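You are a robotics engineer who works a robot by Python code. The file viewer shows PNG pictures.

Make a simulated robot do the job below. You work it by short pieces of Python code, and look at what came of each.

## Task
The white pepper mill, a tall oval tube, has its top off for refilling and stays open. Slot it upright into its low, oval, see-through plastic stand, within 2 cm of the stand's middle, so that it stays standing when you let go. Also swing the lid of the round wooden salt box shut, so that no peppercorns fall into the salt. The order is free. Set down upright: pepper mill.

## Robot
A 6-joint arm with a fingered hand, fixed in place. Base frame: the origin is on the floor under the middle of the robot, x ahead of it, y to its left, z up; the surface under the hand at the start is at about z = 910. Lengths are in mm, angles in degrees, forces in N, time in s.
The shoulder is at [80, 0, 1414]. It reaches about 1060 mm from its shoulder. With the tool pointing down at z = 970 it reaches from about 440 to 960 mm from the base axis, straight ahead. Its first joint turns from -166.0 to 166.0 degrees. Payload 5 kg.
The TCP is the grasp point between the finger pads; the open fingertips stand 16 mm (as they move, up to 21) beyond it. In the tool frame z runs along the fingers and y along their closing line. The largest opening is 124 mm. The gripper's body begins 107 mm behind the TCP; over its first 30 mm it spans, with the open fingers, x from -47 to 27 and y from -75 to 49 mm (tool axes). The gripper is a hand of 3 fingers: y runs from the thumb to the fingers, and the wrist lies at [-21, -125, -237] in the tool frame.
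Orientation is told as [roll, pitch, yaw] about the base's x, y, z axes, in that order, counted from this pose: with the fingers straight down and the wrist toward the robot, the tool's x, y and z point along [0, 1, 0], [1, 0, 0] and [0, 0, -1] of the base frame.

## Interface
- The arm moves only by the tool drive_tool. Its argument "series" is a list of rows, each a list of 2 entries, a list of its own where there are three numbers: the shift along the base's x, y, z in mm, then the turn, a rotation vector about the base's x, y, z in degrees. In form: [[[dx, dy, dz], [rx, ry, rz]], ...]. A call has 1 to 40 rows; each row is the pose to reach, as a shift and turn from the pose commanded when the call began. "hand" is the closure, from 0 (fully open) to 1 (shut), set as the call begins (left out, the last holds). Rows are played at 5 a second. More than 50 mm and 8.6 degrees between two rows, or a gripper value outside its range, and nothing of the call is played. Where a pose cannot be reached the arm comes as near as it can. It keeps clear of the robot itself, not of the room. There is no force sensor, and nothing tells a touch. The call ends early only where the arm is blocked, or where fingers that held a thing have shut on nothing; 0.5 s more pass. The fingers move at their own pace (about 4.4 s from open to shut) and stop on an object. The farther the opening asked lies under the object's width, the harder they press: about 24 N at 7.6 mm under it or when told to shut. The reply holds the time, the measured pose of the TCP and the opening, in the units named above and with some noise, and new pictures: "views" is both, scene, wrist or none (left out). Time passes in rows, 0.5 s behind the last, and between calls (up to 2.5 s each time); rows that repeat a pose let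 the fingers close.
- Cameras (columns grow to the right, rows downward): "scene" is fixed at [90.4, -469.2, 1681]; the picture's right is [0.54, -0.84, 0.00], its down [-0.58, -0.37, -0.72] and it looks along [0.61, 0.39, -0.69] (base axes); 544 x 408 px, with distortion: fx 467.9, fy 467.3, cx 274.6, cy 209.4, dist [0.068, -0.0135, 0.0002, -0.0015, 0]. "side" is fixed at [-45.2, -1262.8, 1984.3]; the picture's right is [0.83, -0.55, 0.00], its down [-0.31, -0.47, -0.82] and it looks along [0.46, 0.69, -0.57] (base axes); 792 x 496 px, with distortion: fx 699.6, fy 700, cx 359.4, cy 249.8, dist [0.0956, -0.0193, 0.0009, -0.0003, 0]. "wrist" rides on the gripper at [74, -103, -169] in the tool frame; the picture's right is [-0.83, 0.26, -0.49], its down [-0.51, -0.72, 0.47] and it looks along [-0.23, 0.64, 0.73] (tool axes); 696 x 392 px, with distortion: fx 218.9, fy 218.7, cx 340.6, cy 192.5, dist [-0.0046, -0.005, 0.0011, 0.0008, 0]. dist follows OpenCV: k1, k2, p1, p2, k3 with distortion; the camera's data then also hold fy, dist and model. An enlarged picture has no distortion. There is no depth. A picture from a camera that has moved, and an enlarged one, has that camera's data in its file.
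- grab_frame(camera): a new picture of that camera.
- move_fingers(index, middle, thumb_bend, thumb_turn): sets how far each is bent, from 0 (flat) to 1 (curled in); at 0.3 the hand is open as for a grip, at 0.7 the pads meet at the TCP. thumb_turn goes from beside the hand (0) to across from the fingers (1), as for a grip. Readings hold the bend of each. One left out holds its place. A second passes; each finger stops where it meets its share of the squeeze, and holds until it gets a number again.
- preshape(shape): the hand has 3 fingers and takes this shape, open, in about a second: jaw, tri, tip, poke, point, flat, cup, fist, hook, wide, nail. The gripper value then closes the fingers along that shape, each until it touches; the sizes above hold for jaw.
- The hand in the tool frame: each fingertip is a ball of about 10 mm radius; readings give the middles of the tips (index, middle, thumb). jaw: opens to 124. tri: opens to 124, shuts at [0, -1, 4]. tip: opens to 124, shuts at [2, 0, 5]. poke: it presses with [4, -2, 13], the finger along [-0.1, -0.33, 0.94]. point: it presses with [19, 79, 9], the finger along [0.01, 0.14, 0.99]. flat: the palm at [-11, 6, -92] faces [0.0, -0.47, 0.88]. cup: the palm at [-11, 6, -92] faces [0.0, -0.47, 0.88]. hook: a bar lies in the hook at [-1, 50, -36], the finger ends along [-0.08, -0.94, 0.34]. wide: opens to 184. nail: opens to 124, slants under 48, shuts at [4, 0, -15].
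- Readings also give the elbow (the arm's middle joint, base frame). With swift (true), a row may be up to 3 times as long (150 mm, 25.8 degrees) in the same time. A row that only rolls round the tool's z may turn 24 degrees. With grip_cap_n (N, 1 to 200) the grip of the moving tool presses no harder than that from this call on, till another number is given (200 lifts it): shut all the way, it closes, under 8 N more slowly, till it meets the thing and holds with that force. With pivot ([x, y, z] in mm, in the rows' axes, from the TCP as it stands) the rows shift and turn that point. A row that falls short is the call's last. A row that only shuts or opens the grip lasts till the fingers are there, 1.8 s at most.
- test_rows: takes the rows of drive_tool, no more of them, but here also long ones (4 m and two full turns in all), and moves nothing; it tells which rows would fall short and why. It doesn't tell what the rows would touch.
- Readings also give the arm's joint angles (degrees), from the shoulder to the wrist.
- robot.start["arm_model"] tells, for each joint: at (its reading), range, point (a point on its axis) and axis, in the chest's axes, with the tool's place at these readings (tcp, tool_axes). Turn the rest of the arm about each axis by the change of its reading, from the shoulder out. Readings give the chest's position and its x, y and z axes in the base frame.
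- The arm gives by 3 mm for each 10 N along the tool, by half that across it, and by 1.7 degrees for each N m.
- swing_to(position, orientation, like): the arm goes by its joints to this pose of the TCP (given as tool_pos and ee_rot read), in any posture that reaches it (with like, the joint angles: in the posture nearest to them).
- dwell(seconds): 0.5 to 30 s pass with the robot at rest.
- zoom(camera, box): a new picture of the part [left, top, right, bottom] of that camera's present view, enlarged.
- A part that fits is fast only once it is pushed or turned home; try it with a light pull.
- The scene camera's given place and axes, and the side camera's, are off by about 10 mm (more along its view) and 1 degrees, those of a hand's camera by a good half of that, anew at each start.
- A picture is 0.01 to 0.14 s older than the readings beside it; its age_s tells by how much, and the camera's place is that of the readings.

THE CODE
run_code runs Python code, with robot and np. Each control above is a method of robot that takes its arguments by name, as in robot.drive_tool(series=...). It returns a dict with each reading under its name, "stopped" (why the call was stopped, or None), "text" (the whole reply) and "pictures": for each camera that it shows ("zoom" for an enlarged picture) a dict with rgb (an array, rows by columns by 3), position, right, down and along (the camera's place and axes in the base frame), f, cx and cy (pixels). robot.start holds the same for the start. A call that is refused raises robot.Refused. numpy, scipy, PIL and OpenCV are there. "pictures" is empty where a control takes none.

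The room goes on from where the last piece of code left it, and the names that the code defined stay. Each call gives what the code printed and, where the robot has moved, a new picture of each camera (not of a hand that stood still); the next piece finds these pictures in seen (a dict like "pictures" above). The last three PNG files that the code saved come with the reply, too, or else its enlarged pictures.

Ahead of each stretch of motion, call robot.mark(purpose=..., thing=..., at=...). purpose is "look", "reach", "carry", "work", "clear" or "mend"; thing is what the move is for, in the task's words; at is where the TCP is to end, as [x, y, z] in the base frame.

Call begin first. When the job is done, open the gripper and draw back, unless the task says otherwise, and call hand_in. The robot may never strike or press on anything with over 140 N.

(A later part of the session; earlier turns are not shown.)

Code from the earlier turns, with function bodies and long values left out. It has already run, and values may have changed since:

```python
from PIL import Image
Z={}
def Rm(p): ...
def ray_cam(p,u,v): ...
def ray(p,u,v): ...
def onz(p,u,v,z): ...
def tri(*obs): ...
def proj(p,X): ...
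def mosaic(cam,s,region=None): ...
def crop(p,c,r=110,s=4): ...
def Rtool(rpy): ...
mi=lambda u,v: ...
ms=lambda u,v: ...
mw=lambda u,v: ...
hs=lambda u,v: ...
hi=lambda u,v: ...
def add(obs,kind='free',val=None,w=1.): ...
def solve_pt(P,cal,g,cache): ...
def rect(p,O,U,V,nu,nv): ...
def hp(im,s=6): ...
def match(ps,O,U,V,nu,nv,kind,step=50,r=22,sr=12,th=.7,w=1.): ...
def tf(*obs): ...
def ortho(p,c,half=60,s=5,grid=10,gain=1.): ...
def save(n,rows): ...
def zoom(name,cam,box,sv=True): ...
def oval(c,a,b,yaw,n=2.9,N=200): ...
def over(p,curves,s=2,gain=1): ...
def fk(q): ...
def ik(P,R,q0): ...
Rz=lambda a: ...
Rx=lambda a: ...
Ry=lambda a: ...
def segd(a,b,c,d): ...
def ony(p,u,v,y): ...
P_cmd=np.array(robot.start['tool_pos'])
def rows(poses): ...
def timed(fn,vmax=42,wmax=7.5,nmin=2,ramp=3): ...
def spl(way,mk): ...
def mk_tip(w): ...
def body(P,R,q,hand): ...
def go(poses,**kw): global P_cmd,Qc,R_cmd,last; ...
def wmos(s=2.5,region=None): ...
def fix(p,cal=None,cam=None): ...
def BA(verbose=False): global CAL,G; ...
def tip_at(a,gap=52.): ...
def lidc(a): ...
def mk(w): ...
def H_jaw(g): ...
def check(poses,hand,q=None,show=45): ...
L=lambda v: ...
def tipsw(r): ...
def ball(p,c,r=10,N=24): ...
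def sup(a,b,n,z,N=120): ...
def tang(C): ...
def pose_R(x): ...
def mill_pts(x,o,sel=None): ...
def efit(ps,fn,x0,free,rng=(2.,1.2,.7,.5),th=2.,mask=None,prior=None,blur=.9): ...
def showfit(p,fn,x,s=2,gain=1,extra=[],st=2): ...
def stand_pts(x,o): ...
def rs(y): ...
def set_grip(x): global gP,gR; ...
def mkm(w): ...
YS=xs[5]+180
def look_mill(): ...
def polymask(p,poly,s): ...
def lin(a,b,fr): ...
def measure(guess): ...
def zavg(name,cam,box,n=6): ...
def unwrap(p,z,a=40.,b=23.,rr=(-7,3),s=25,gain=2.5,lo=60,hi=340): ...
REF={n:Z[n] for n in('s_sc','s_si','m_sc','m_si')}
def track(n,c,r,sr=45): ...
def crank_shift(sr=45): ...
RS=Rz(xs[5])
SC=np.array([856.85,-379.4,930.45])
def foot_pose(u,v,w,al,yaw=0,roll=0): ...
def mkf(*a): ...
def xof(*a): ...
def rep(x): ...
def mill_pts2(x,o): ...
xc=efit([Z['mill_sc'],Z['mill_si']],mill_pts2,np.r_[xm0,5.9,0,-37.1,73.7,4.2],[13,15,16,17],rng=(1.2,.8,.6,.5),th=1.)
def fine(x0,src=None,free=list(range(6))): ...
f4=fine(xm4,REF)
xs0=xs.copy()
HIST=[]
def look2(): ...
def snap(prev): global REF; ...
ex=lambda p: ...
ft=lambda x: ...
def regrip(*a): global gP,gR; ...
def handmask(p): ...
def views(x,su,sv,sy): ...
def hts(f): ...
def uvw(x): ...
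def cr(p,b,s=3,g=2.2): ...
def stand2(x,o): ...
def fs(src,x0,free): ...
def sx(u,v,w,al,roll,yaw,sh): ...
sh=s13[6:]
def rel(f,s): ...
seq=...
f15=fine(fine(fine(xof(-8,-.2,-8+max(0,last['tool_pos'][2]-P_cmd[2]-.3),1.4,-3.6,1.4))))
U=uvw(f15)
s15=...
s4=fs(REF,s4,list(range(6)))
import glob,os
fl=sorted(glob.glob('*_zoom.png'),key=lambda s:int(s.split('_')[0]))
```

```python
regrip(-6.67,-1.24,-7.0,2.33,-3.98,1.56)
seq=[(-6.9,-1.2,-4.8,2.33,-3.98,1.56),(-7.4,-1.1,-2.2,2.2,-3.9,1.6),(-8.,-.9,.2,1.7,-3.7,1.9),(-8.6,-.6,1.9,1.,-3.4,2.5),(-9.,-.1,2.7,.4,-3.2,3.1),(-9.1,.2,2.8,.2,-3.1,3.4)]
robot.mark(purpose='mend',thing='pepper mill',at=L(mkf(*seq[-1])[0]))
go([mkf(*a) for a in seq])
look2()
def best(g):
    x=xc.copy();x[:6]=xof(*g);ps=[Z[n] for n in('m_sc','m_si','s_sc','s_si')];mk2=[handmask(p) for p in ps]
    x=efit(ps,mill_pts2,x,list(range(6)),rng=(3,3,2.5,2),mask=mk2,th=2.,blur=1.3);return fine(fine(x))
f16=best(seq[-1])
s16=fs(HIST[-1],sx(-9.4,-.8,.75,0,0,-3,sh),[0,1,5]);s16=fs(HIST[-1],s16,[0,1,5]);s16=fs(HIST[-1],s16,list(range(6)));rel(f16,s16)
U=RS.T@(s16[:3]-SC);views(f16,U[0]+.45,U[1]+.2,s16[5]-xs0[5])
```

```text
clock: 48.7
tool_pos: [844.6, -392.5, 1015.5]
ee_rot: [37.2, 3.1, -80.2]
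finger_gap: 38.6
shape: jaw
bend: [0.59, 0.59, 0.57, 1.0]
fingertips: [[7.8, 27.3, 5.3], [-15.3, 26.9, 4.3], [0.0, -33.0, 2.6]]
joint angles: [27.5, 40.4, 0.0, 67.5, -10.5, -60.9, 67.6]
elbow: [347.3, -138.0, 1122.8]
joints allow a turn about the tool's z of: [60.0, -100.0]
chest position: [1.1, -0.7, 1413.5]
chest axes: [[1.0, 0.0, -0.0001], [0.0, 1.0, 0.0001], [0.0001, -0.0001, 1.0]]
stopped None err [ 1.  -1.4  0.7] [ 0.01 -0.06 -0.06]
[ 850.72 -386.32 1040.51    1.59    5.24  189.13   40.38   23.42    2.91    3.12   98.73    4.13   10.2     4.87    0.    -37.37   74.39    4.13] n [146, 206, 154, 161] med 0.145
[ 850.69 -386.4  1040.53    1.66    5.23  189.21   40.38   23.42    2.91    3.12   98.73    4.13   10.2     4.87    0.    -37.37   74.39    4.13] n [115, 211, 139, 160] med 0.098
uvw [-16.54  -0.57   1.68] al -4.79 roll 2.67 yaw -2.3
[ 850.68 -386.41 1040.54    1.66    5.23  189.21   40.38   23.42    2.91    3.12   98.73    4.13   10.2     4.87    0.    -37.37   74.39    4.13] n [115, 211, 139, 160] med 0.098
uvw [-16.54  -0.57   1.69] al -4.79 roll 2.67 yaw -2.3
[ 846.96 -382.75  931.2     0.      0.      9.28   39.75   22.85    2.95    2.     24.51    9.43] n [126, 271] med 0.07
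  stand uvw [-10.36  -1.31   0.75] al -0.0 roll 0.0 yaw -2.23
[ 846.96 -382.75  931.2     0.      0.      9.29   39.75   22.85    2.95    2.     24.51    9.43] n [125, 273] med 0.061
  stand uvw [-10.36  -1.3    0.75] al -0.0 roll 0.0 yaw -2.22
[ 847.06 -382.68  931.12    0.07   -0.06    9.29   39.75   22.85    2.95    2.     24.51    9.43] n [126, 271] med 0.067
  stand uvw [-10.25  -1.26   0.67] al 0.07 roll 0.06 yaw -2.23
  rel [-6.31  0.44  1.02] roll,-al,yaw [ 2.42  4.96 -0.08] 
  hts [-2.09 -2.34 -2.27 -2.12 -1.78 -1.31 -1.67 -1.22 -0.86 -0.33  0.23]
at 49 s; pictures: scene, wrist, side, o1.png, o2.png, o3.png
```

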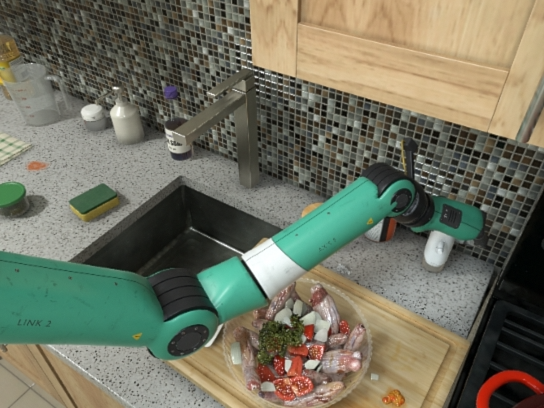

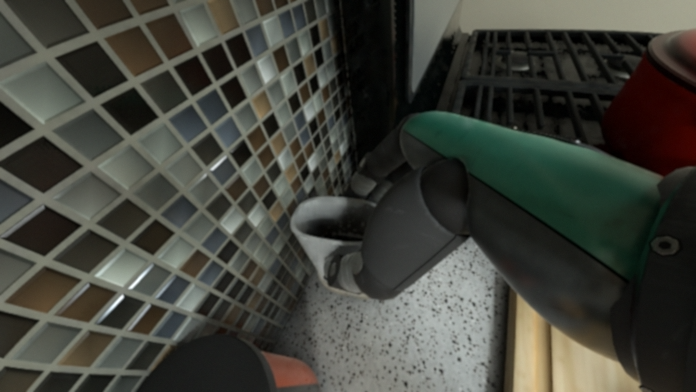

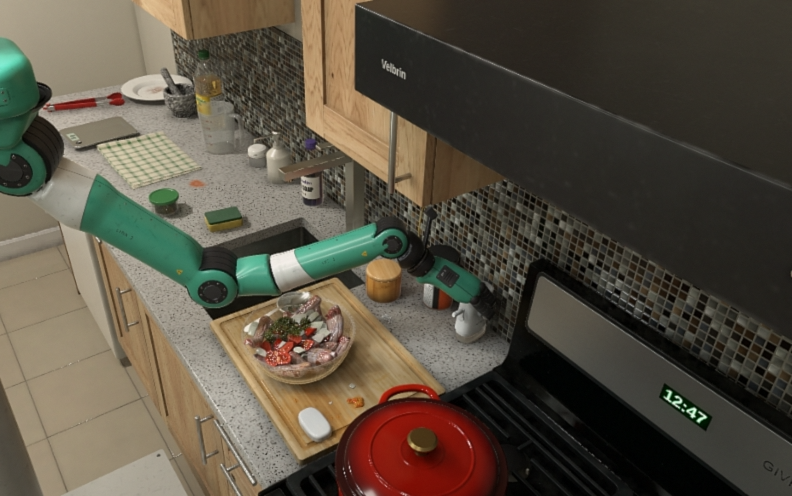

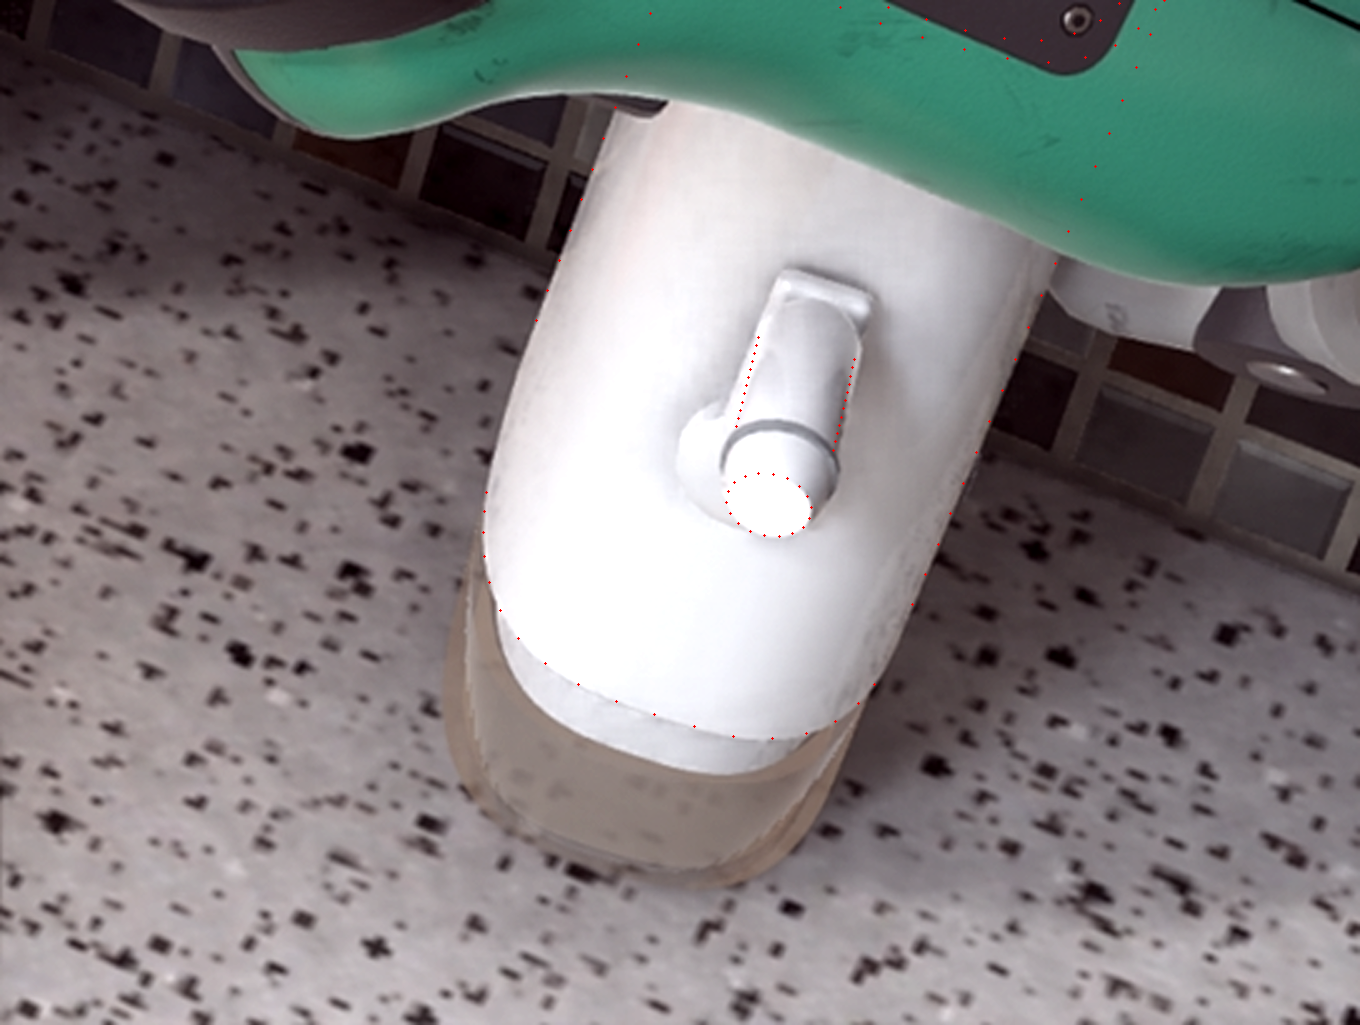

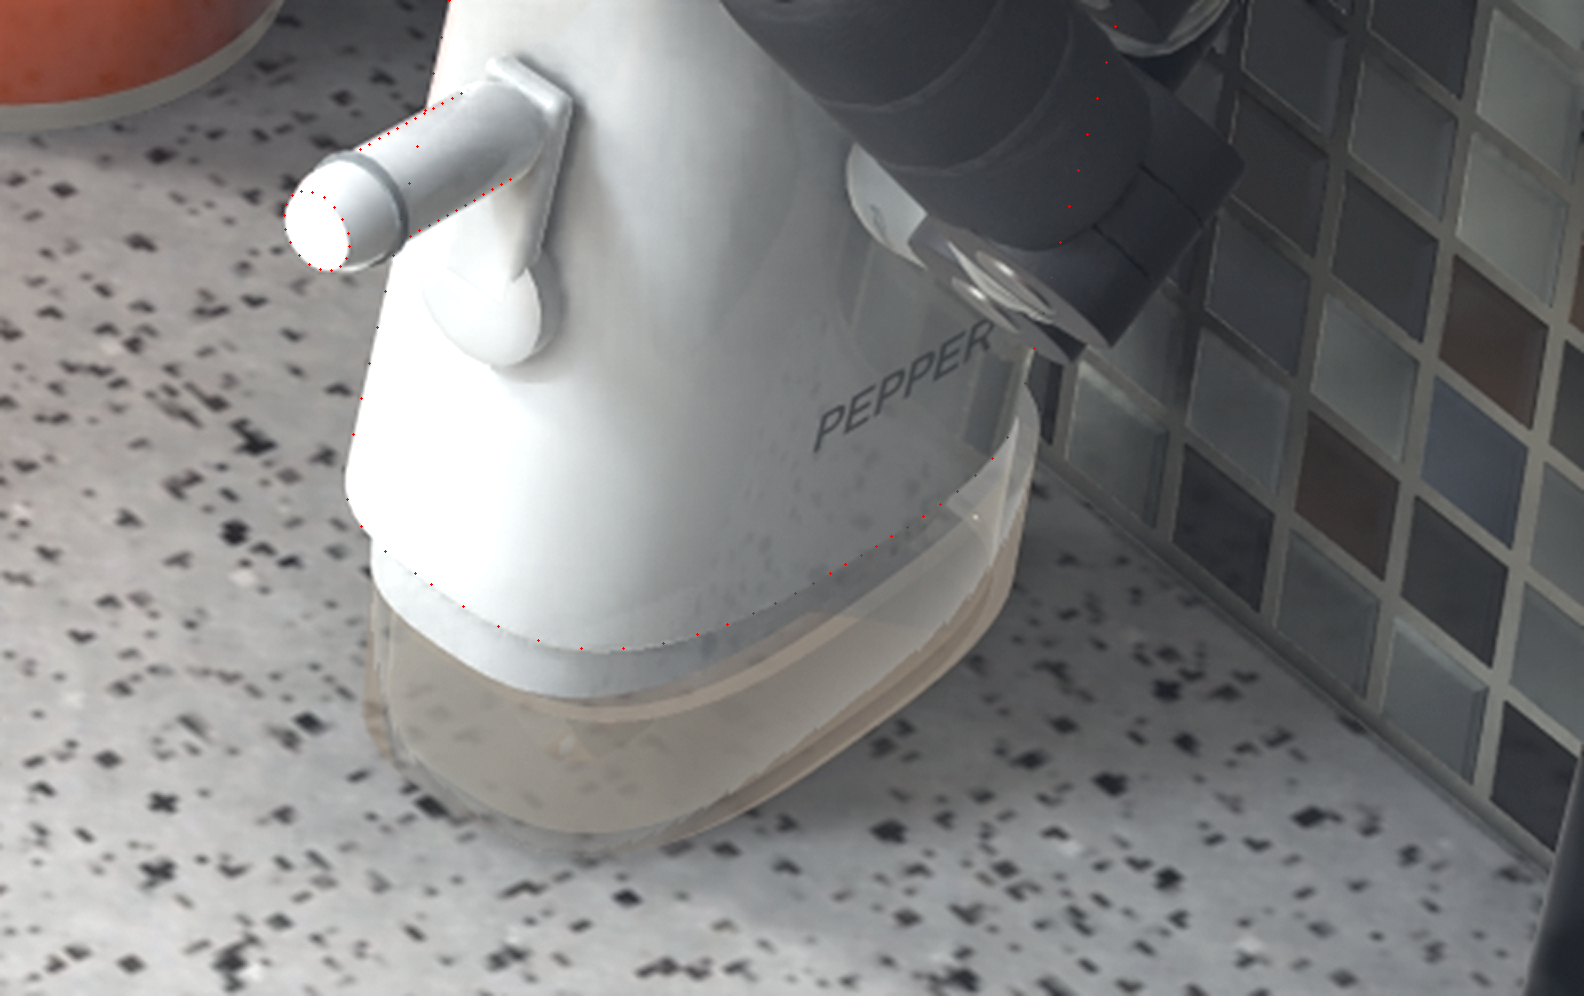

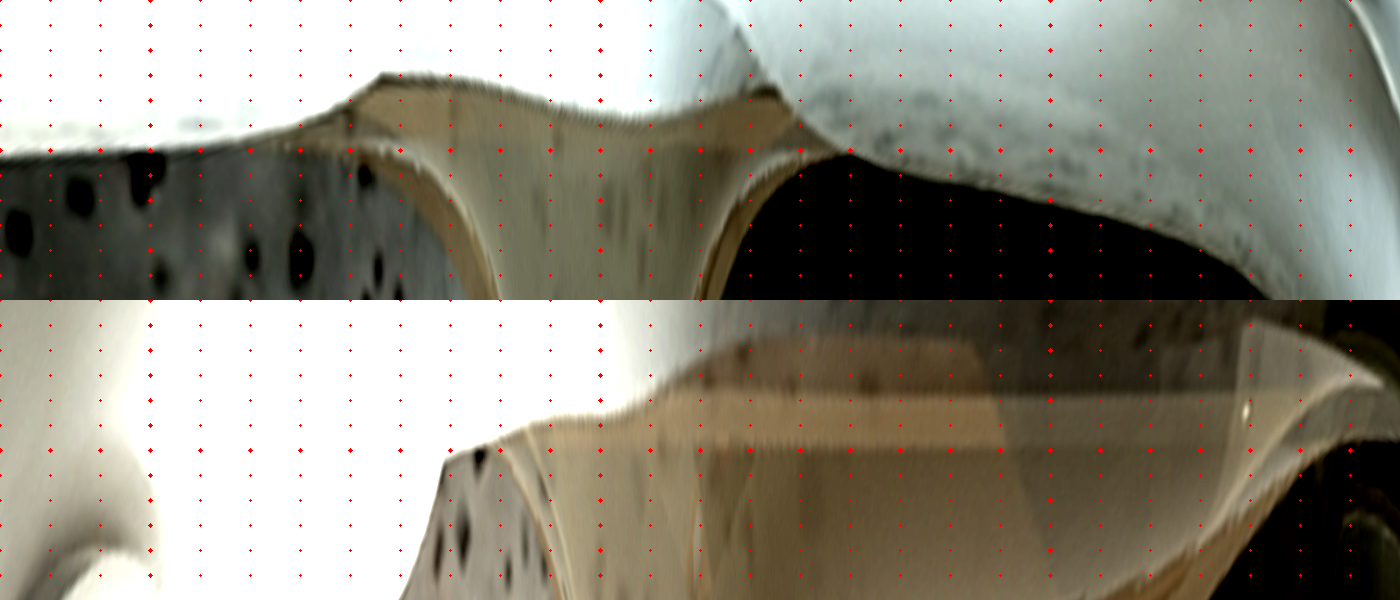

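```python
regrip(-16.54,-.57,1.69,-4.79,-2.3,2.67)
seq=[(-15.2,-.6,1.3,-4.5,-2.2,2.4),(-13.2,-.75,.7,-4.,-2.1,2.),(-11.3,-.9,.3,-3.5,-2.,1.6),(-9.7,-1.,0,-3.1,-1.9,1.3),(-8.5,-1.,0,-3.,-1.9,1.2)]
for a in seq:
    c,R=foot_pose(*a);print(round(max((sup(40.4,23.4,2.9,z)@R.T+c)[:,0].max() for z in(0,-98.7)),1),end=' ')
go([mkf(*a) for a in seq])
def state(g,sg):
    look2();f=best(g);s=fs(HIST[-1],sx(*sg,sh),[0,1,5]);s=fs(HIST[-1],s,[0,1,5]);s=fs(HIST[-1],s,[0,1,5]);rel(f,s);s2=fs(HIST[-1],s,list(range(6)));rel(f,s2)
    U=RS.T@(s[:3]-SC);views(f,U[0]+.45,U[1]+.2,s[5]-xs0[5]);return f,s
f17,s17=state(seq[-1],(-9.2,-1.3,.75,0,0,-2.2))
```

```text
891.7 892.6 893.5 894.3 895.2 clock: 50.2
tool_pos: [849.4, -389.0, 1015.2]
ee_rot: [38.8, 1.7, -79.8]
finger_gap: 38.6
shape: jaw
bend: [0.59, 0.59, 0.57, 1.0]
fingertips: [[7.8, 27.3, 5.3], [-15.3, 26.9, 4.3], [0.0, -33.0, 2.6]]
joint angles: [27.1, 39.5, 0.0, 67.8, -10.9, -58.1, 68.1]
elbow: [343.2, -133.1, 1118.4]
joints allow a turn about the tool's z of: [60.0, -100.0]
chest position: [1.0, -0.7, 1413.5]
chest axes: [[1.0, 0.0, -0.0001], [0.0, 1.0, 0.0001], [0.0001, -0.0001, 1.0]]
stopped None err [ 0.7 -0.7  1.9] [ 0.07  0.12 -0.22]
[ 854.9  -382.34 1039.31    0.3     3.56  189.56   40.38   23.42    2.91    3.12   98.73    4.13   10.2     4.87    0.    -37.37   74.39    4.13] n [142, 204, 146, 157] med 0.146
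[ 854.78 -382.53 1039.41    0.42    3.51  189.59   40.38   23.42    2.91    3.12   98.73    4.13   10.2     4.87    0.    -37.37   74.39    4.13] n [113, 214, 128, 155] med 0.095
uvw [-9.02 -0.54  0.27] al -3.35 roll 1.11 yaw -1.92
[ 854.78 -382.52 1039.41    0.42    3.51  189.59   40.38   23.42    2.91    3.12   98.73    4.13   10.2     4.87    0.    -37.37   74.39    4.13] n [113, 214, 129, 155] med 0.095
uvw [-9.02 -0.54  0.26] al -3.35 roll 1.11 yaw -1.92
[ 848.76 -381.81  931.2     0.      0.      9.54   39.75   22.85    2.95    2.     24.51    9.43] n [164, 295] med 0.065
  stand uvw [-8.41 -0.75  0.75] al -0.0 roll 0.0 yaw -1.97
[ 848.76 -381.81  931.2     0.      0.      9.54   39.75   22.85    2.95    2.     24.51    9.43] n [164, 296] med 0.063
  stand uvw [-8.41 -0.75  0.75] al -0.0 roll 0.0 yaw -1.97
[ 848.75 -381.81  931.2     0.      0.      9.54   39.75   22.85    2.95    2.     24.51    9.43] n [165, 296] med 0.063
  stand uvw [-8.42 -0.75  0.75] al -0.0 roll 0.0 yaw -1.97
  rel [-0.61  0.19 -0.49] roll,-al,yaw [1.   3.39 0.06] 
  hts [-2.61 -2.69 -2.59 -2.46 -2.2  -1.87 -2.41 -2.16 -1.94 -1.6  -1.23]
[ 848.86 -381.76  931.15    0.04   -0.1     9.51   39.75   22.85    2.95    2.     24.51    9.43] n [164, 294] med 0.059
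  stand uvw [-8.3  -0.72  0.7 ] al 0.1 roll 0.02 yaw -2.0
  rel [-0.72  0.16 -0.44] roll,-al,yaw [0.98 3.49 0.09] 
  hts [-2.63 -2.7  -2.6  -2.46 -2.19 -1.84 -2.43 -2.17 -1.94 -1.6  -1.22]
at 50 s; pictures: scene, wrist, side, o1.png, o2.png, o3.png
```

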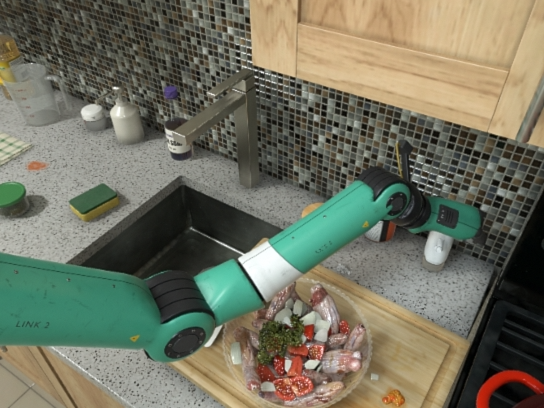

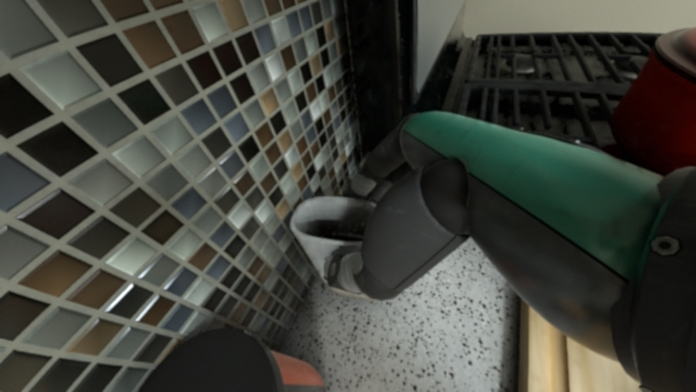

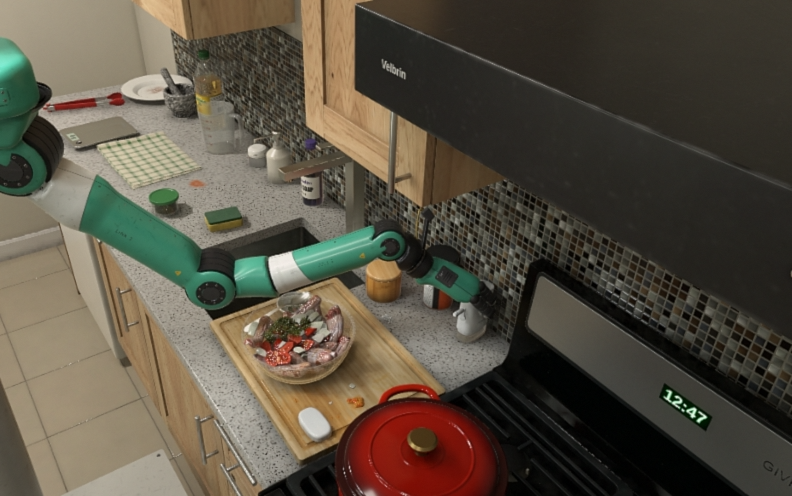

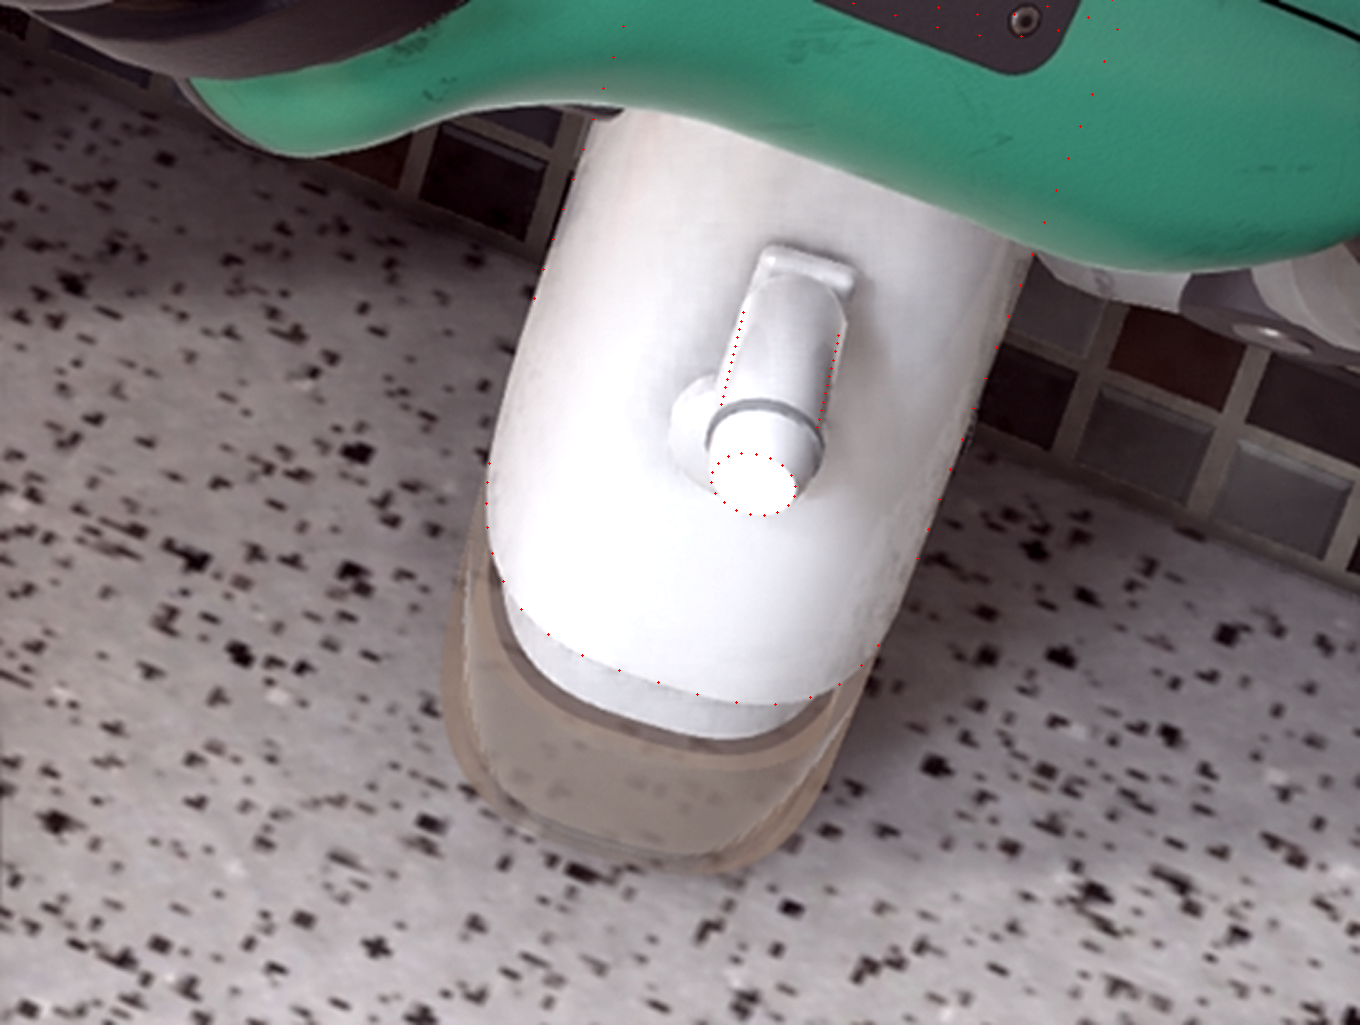

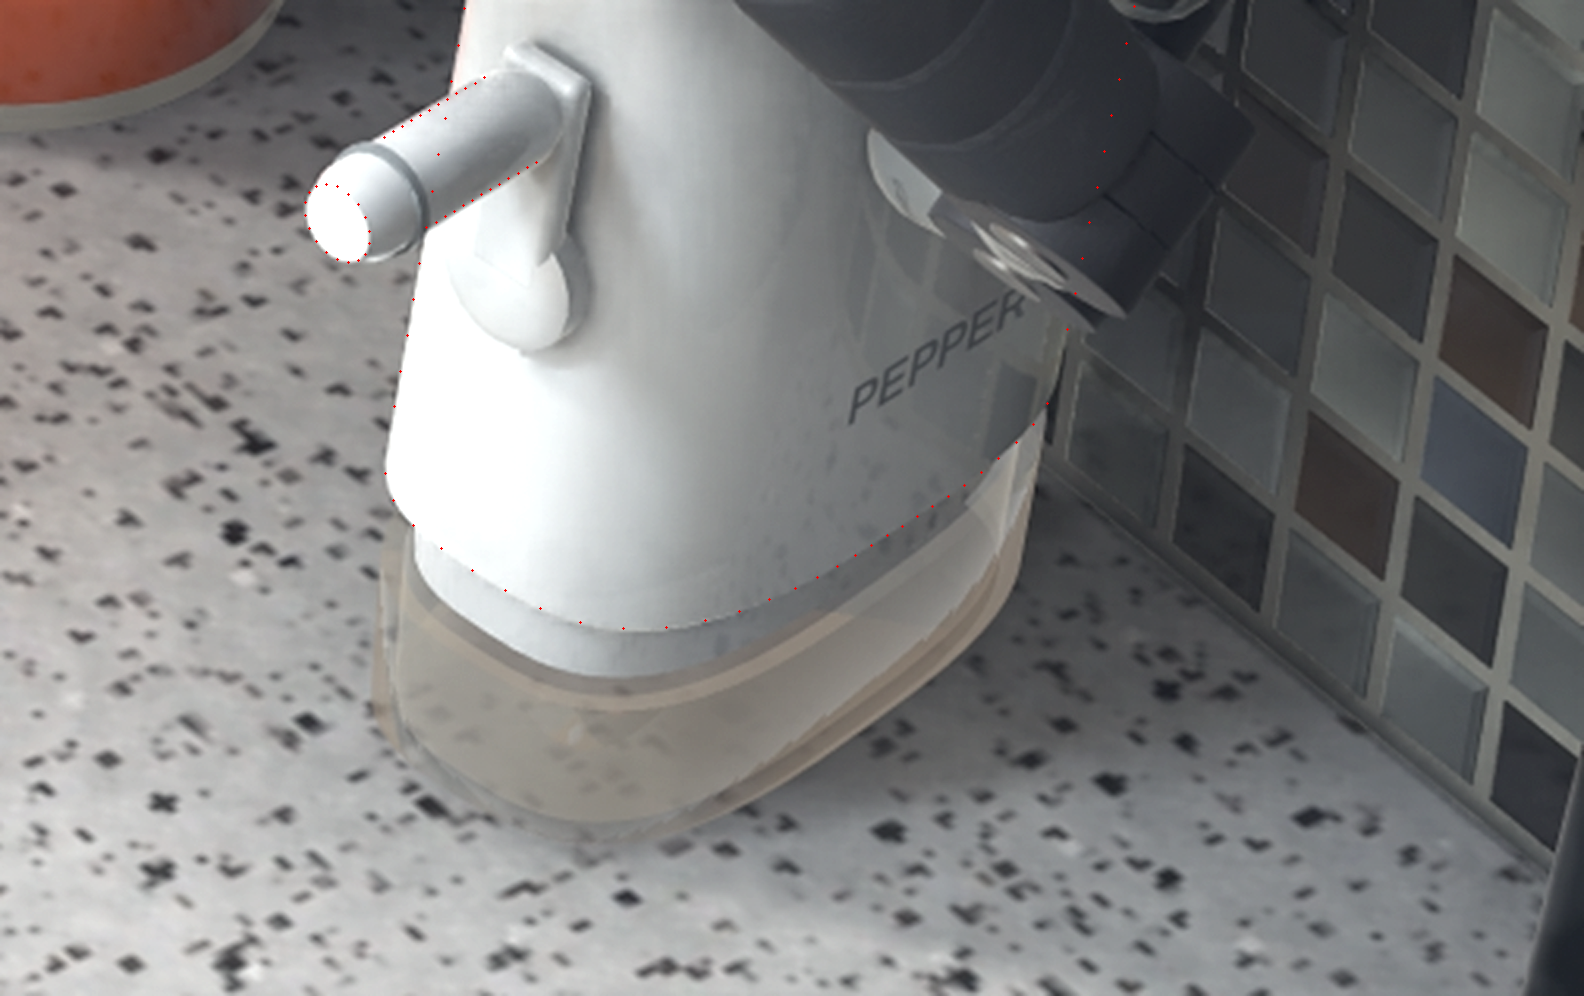

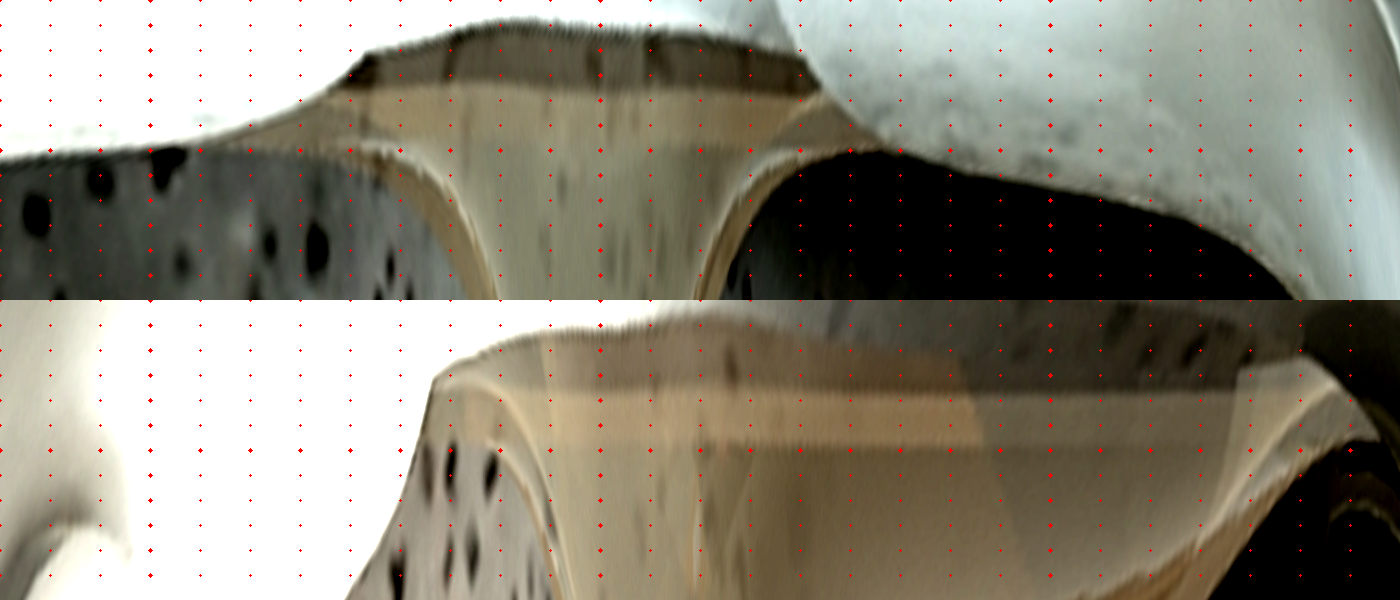

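```python
import inspect
print(last['text'][:1500])
a=robot.zoom(camera='scene', box=[405,180,490,275])
b=robot.zoom(camera='side', box=[435,258,520,346])
c=robot.grab_frame(camera='wrist')
from PIL import Image
Image.fromarray(a['pictures']['zoom']['rgb']).save('a.png')
Image.fromarray(b['pictures']['zoom']['rgb']).save('b.png')
Image.fromarray(c['pictures']['wrist']['rgb']).save('c.png')
```

```text
clock: 50.2
tool_pos: [849.4, -389.0, 1015.2]
ee_rot: [38.8, 1.7, -79.8]
finger_gap: 38.6
shape: jaw
bend: [0.59, 0.59, 0.57, 1.0]
fingertips: [[7.8, 27.3, 5.3], [-15.3, 26.9, 4.3], [0.0, -33.0, 2.6]]
joint angles: [27.1, 39.5, 0.0, 67.8, -10.9, -58.1, 68.1]
elbow: [343.2, -133.1, 1118.4]
joints allow a turn about the tool's z of: [60.0, -100.0]
chest position: [1.0, -0.7, 1413.5]
chest axes: [[1.0, 0.0, -0.0001], [0.0, 1.0, 0.0001], [0.0001, -0.0001, 1.0]]
at 50 s; pictures: a.png, b.png, c.png
```

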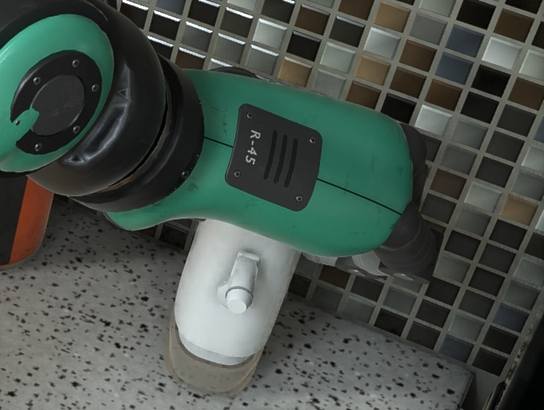

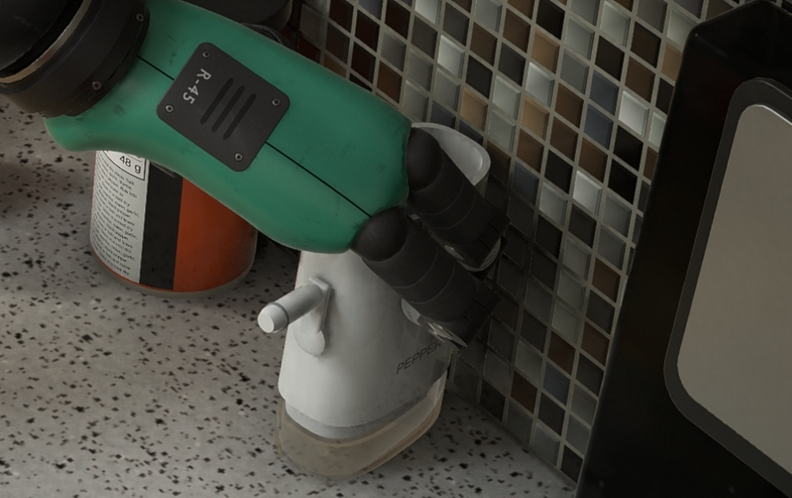

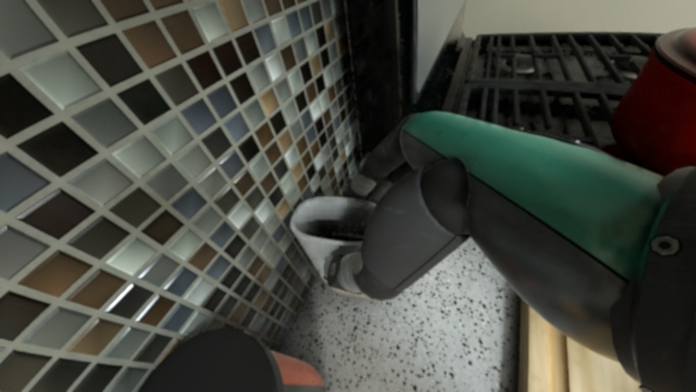

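```python
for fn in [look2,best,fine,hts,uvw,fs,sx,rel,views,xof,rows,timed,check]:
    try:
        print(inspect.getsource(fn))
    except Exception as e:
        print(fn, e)
f18,s18=state((-9.02,-.54,.26,-3.35,-1.92,1.11),(-8.42,-.75,.75,0,0,-1.97))
```

```text
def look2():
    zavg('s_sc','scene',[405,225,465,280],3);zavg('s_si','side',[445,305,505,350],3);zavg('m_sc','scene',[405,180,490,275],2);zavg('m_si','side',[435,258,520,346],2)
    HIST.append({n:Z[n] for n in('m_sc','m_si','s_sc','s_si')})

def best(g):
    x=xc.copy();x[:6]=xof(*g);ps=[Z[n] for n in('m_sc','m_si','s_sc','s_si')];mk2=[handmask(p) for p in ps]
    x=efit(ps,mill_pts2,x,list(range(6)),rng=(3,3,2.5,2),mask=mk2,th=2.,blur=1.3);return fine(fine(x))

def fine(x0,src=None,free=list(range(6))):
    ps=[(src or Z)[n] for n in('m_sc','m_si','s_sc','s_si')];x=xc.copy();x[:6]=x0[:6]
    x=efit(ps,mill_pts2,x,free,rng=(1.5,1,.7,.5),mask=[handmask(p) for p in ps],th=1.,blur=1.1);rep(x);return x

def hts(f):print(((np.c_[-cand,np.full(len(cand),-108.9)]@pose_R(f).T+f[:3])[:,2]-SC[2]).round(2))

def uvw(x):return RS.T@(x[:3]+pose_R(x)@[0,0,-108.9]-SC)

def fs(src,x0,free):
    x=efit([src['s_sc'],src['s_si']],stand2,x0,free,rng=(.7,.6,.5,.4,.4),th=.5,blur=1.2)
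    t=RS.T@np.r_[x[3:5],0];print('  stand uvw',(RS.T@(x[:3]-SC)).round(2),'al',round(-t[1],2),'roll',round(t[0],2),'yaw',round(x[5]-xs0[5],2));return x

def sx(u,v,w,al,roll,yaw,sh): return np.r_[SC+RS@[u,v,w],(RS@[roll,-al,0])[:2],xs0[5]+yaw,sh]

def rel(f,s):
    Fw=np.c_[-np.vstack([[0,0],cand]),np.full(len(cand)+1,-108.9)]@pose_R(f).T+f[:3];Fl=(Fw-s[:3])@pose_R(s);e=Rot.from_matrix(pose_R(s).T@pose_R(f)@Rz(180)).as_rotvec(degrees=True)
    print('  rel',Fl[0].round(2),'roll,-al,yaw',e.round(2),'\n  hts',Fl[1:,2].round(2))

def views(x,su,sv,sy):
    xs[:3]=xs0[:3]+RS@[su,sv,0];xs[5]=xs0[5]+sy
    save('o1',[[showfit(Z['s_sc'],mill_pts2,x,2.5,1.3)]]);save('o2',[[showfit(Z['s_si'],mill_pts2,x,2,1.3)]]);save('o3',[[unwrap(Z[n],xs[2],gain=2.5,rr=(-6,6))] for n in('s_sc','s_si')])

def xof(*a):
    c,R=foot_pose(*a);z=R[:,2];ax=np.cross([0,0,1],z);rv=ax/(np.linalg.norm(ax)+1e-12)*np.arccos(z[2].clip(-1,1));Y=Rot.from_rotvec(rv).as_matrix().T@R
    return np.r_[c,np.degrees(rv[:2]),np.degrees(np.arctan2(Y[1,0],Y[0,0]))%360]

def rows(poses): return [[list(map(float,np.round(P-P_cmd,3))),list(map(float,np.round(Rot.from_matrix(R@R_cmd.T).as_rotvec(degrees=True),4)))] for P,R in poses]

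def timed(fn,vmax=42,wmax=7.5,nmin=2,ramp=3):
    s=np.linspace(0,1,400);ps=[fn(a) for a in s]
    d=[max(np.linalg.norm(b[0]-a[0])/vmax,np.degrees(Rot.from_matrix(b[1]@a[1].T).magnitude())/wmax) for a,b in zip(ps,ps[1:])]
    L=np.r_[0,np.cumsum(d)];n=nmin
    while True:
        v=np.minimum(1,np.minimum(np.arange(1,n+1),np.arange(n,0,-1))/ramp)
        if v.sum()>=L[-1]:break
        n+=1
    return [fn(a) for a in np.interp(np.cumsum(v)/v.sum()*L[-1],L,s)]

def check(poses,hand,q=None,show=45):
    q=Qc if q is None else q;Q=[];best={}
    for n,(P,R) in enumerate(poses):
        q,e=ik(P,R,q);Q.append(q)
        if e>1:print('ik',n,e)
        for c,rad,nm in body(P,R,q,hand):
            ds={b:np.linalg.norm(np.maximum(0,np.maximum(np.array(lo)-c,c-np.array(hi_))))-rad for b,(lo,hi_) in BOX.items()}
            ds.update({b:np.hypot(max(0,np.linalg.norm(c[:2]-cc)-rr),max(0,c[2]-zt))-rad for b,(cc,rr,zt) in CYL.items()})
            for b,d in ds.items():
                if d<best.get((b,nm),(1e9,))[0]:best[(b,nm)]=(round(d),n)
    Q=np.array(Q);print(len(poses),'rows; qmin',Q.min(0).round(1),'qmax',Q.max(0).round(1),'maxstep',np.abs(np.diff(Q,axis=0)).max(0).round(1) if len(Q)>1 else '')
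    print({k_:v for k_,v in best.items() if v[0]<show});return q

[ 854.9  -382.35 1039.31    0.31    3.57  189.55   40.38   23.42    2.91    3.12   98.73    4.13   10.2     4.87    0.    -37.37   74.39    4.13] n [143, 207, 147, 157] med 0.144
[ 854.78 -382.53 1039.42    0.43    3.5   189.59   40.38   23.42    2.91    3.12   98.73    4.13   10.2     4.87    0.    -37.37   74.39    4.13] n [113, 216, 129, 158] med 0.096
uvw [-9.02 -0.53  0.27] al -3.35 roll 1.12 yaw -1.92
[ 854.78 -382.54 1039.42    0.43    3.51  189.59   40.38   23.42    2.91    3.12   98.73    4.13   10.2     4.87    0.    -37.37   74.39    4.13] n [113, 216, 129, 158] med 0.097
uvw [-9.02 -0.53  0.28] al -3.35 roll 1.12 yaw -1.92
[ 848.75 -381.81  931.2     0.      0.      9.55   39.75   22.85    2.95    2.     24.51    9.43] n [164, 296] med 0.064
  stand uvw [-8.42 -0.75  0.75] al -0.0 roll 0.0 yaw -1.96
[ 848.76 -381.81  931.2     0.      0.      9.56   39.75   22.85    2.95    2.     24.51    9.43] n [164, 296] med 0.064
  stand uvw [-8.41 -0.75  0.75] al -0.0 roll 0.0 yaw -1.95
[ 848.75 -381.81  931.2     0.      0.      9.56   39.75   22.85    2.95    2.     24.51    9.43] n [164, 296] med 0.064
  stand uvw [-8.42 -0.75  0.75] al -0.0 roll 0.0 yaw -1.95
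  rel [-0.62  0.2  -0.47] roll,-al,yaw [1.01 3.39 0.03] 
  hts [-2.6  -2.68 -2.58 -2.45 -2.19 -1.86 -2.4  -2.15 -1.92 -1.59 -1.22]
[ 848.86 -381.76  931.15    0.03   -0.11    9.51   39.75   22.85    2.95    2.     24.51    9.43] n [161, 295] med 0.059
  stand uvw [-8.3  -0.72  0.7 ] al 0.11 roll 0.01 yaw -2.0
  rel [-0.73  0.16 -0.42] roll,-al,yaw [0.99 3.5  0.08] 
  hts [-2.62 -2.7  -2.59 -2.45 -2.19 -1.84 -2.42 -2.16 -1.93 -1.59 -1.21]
at 50 s; pictures: o1.png, o2.png, o3.png
```

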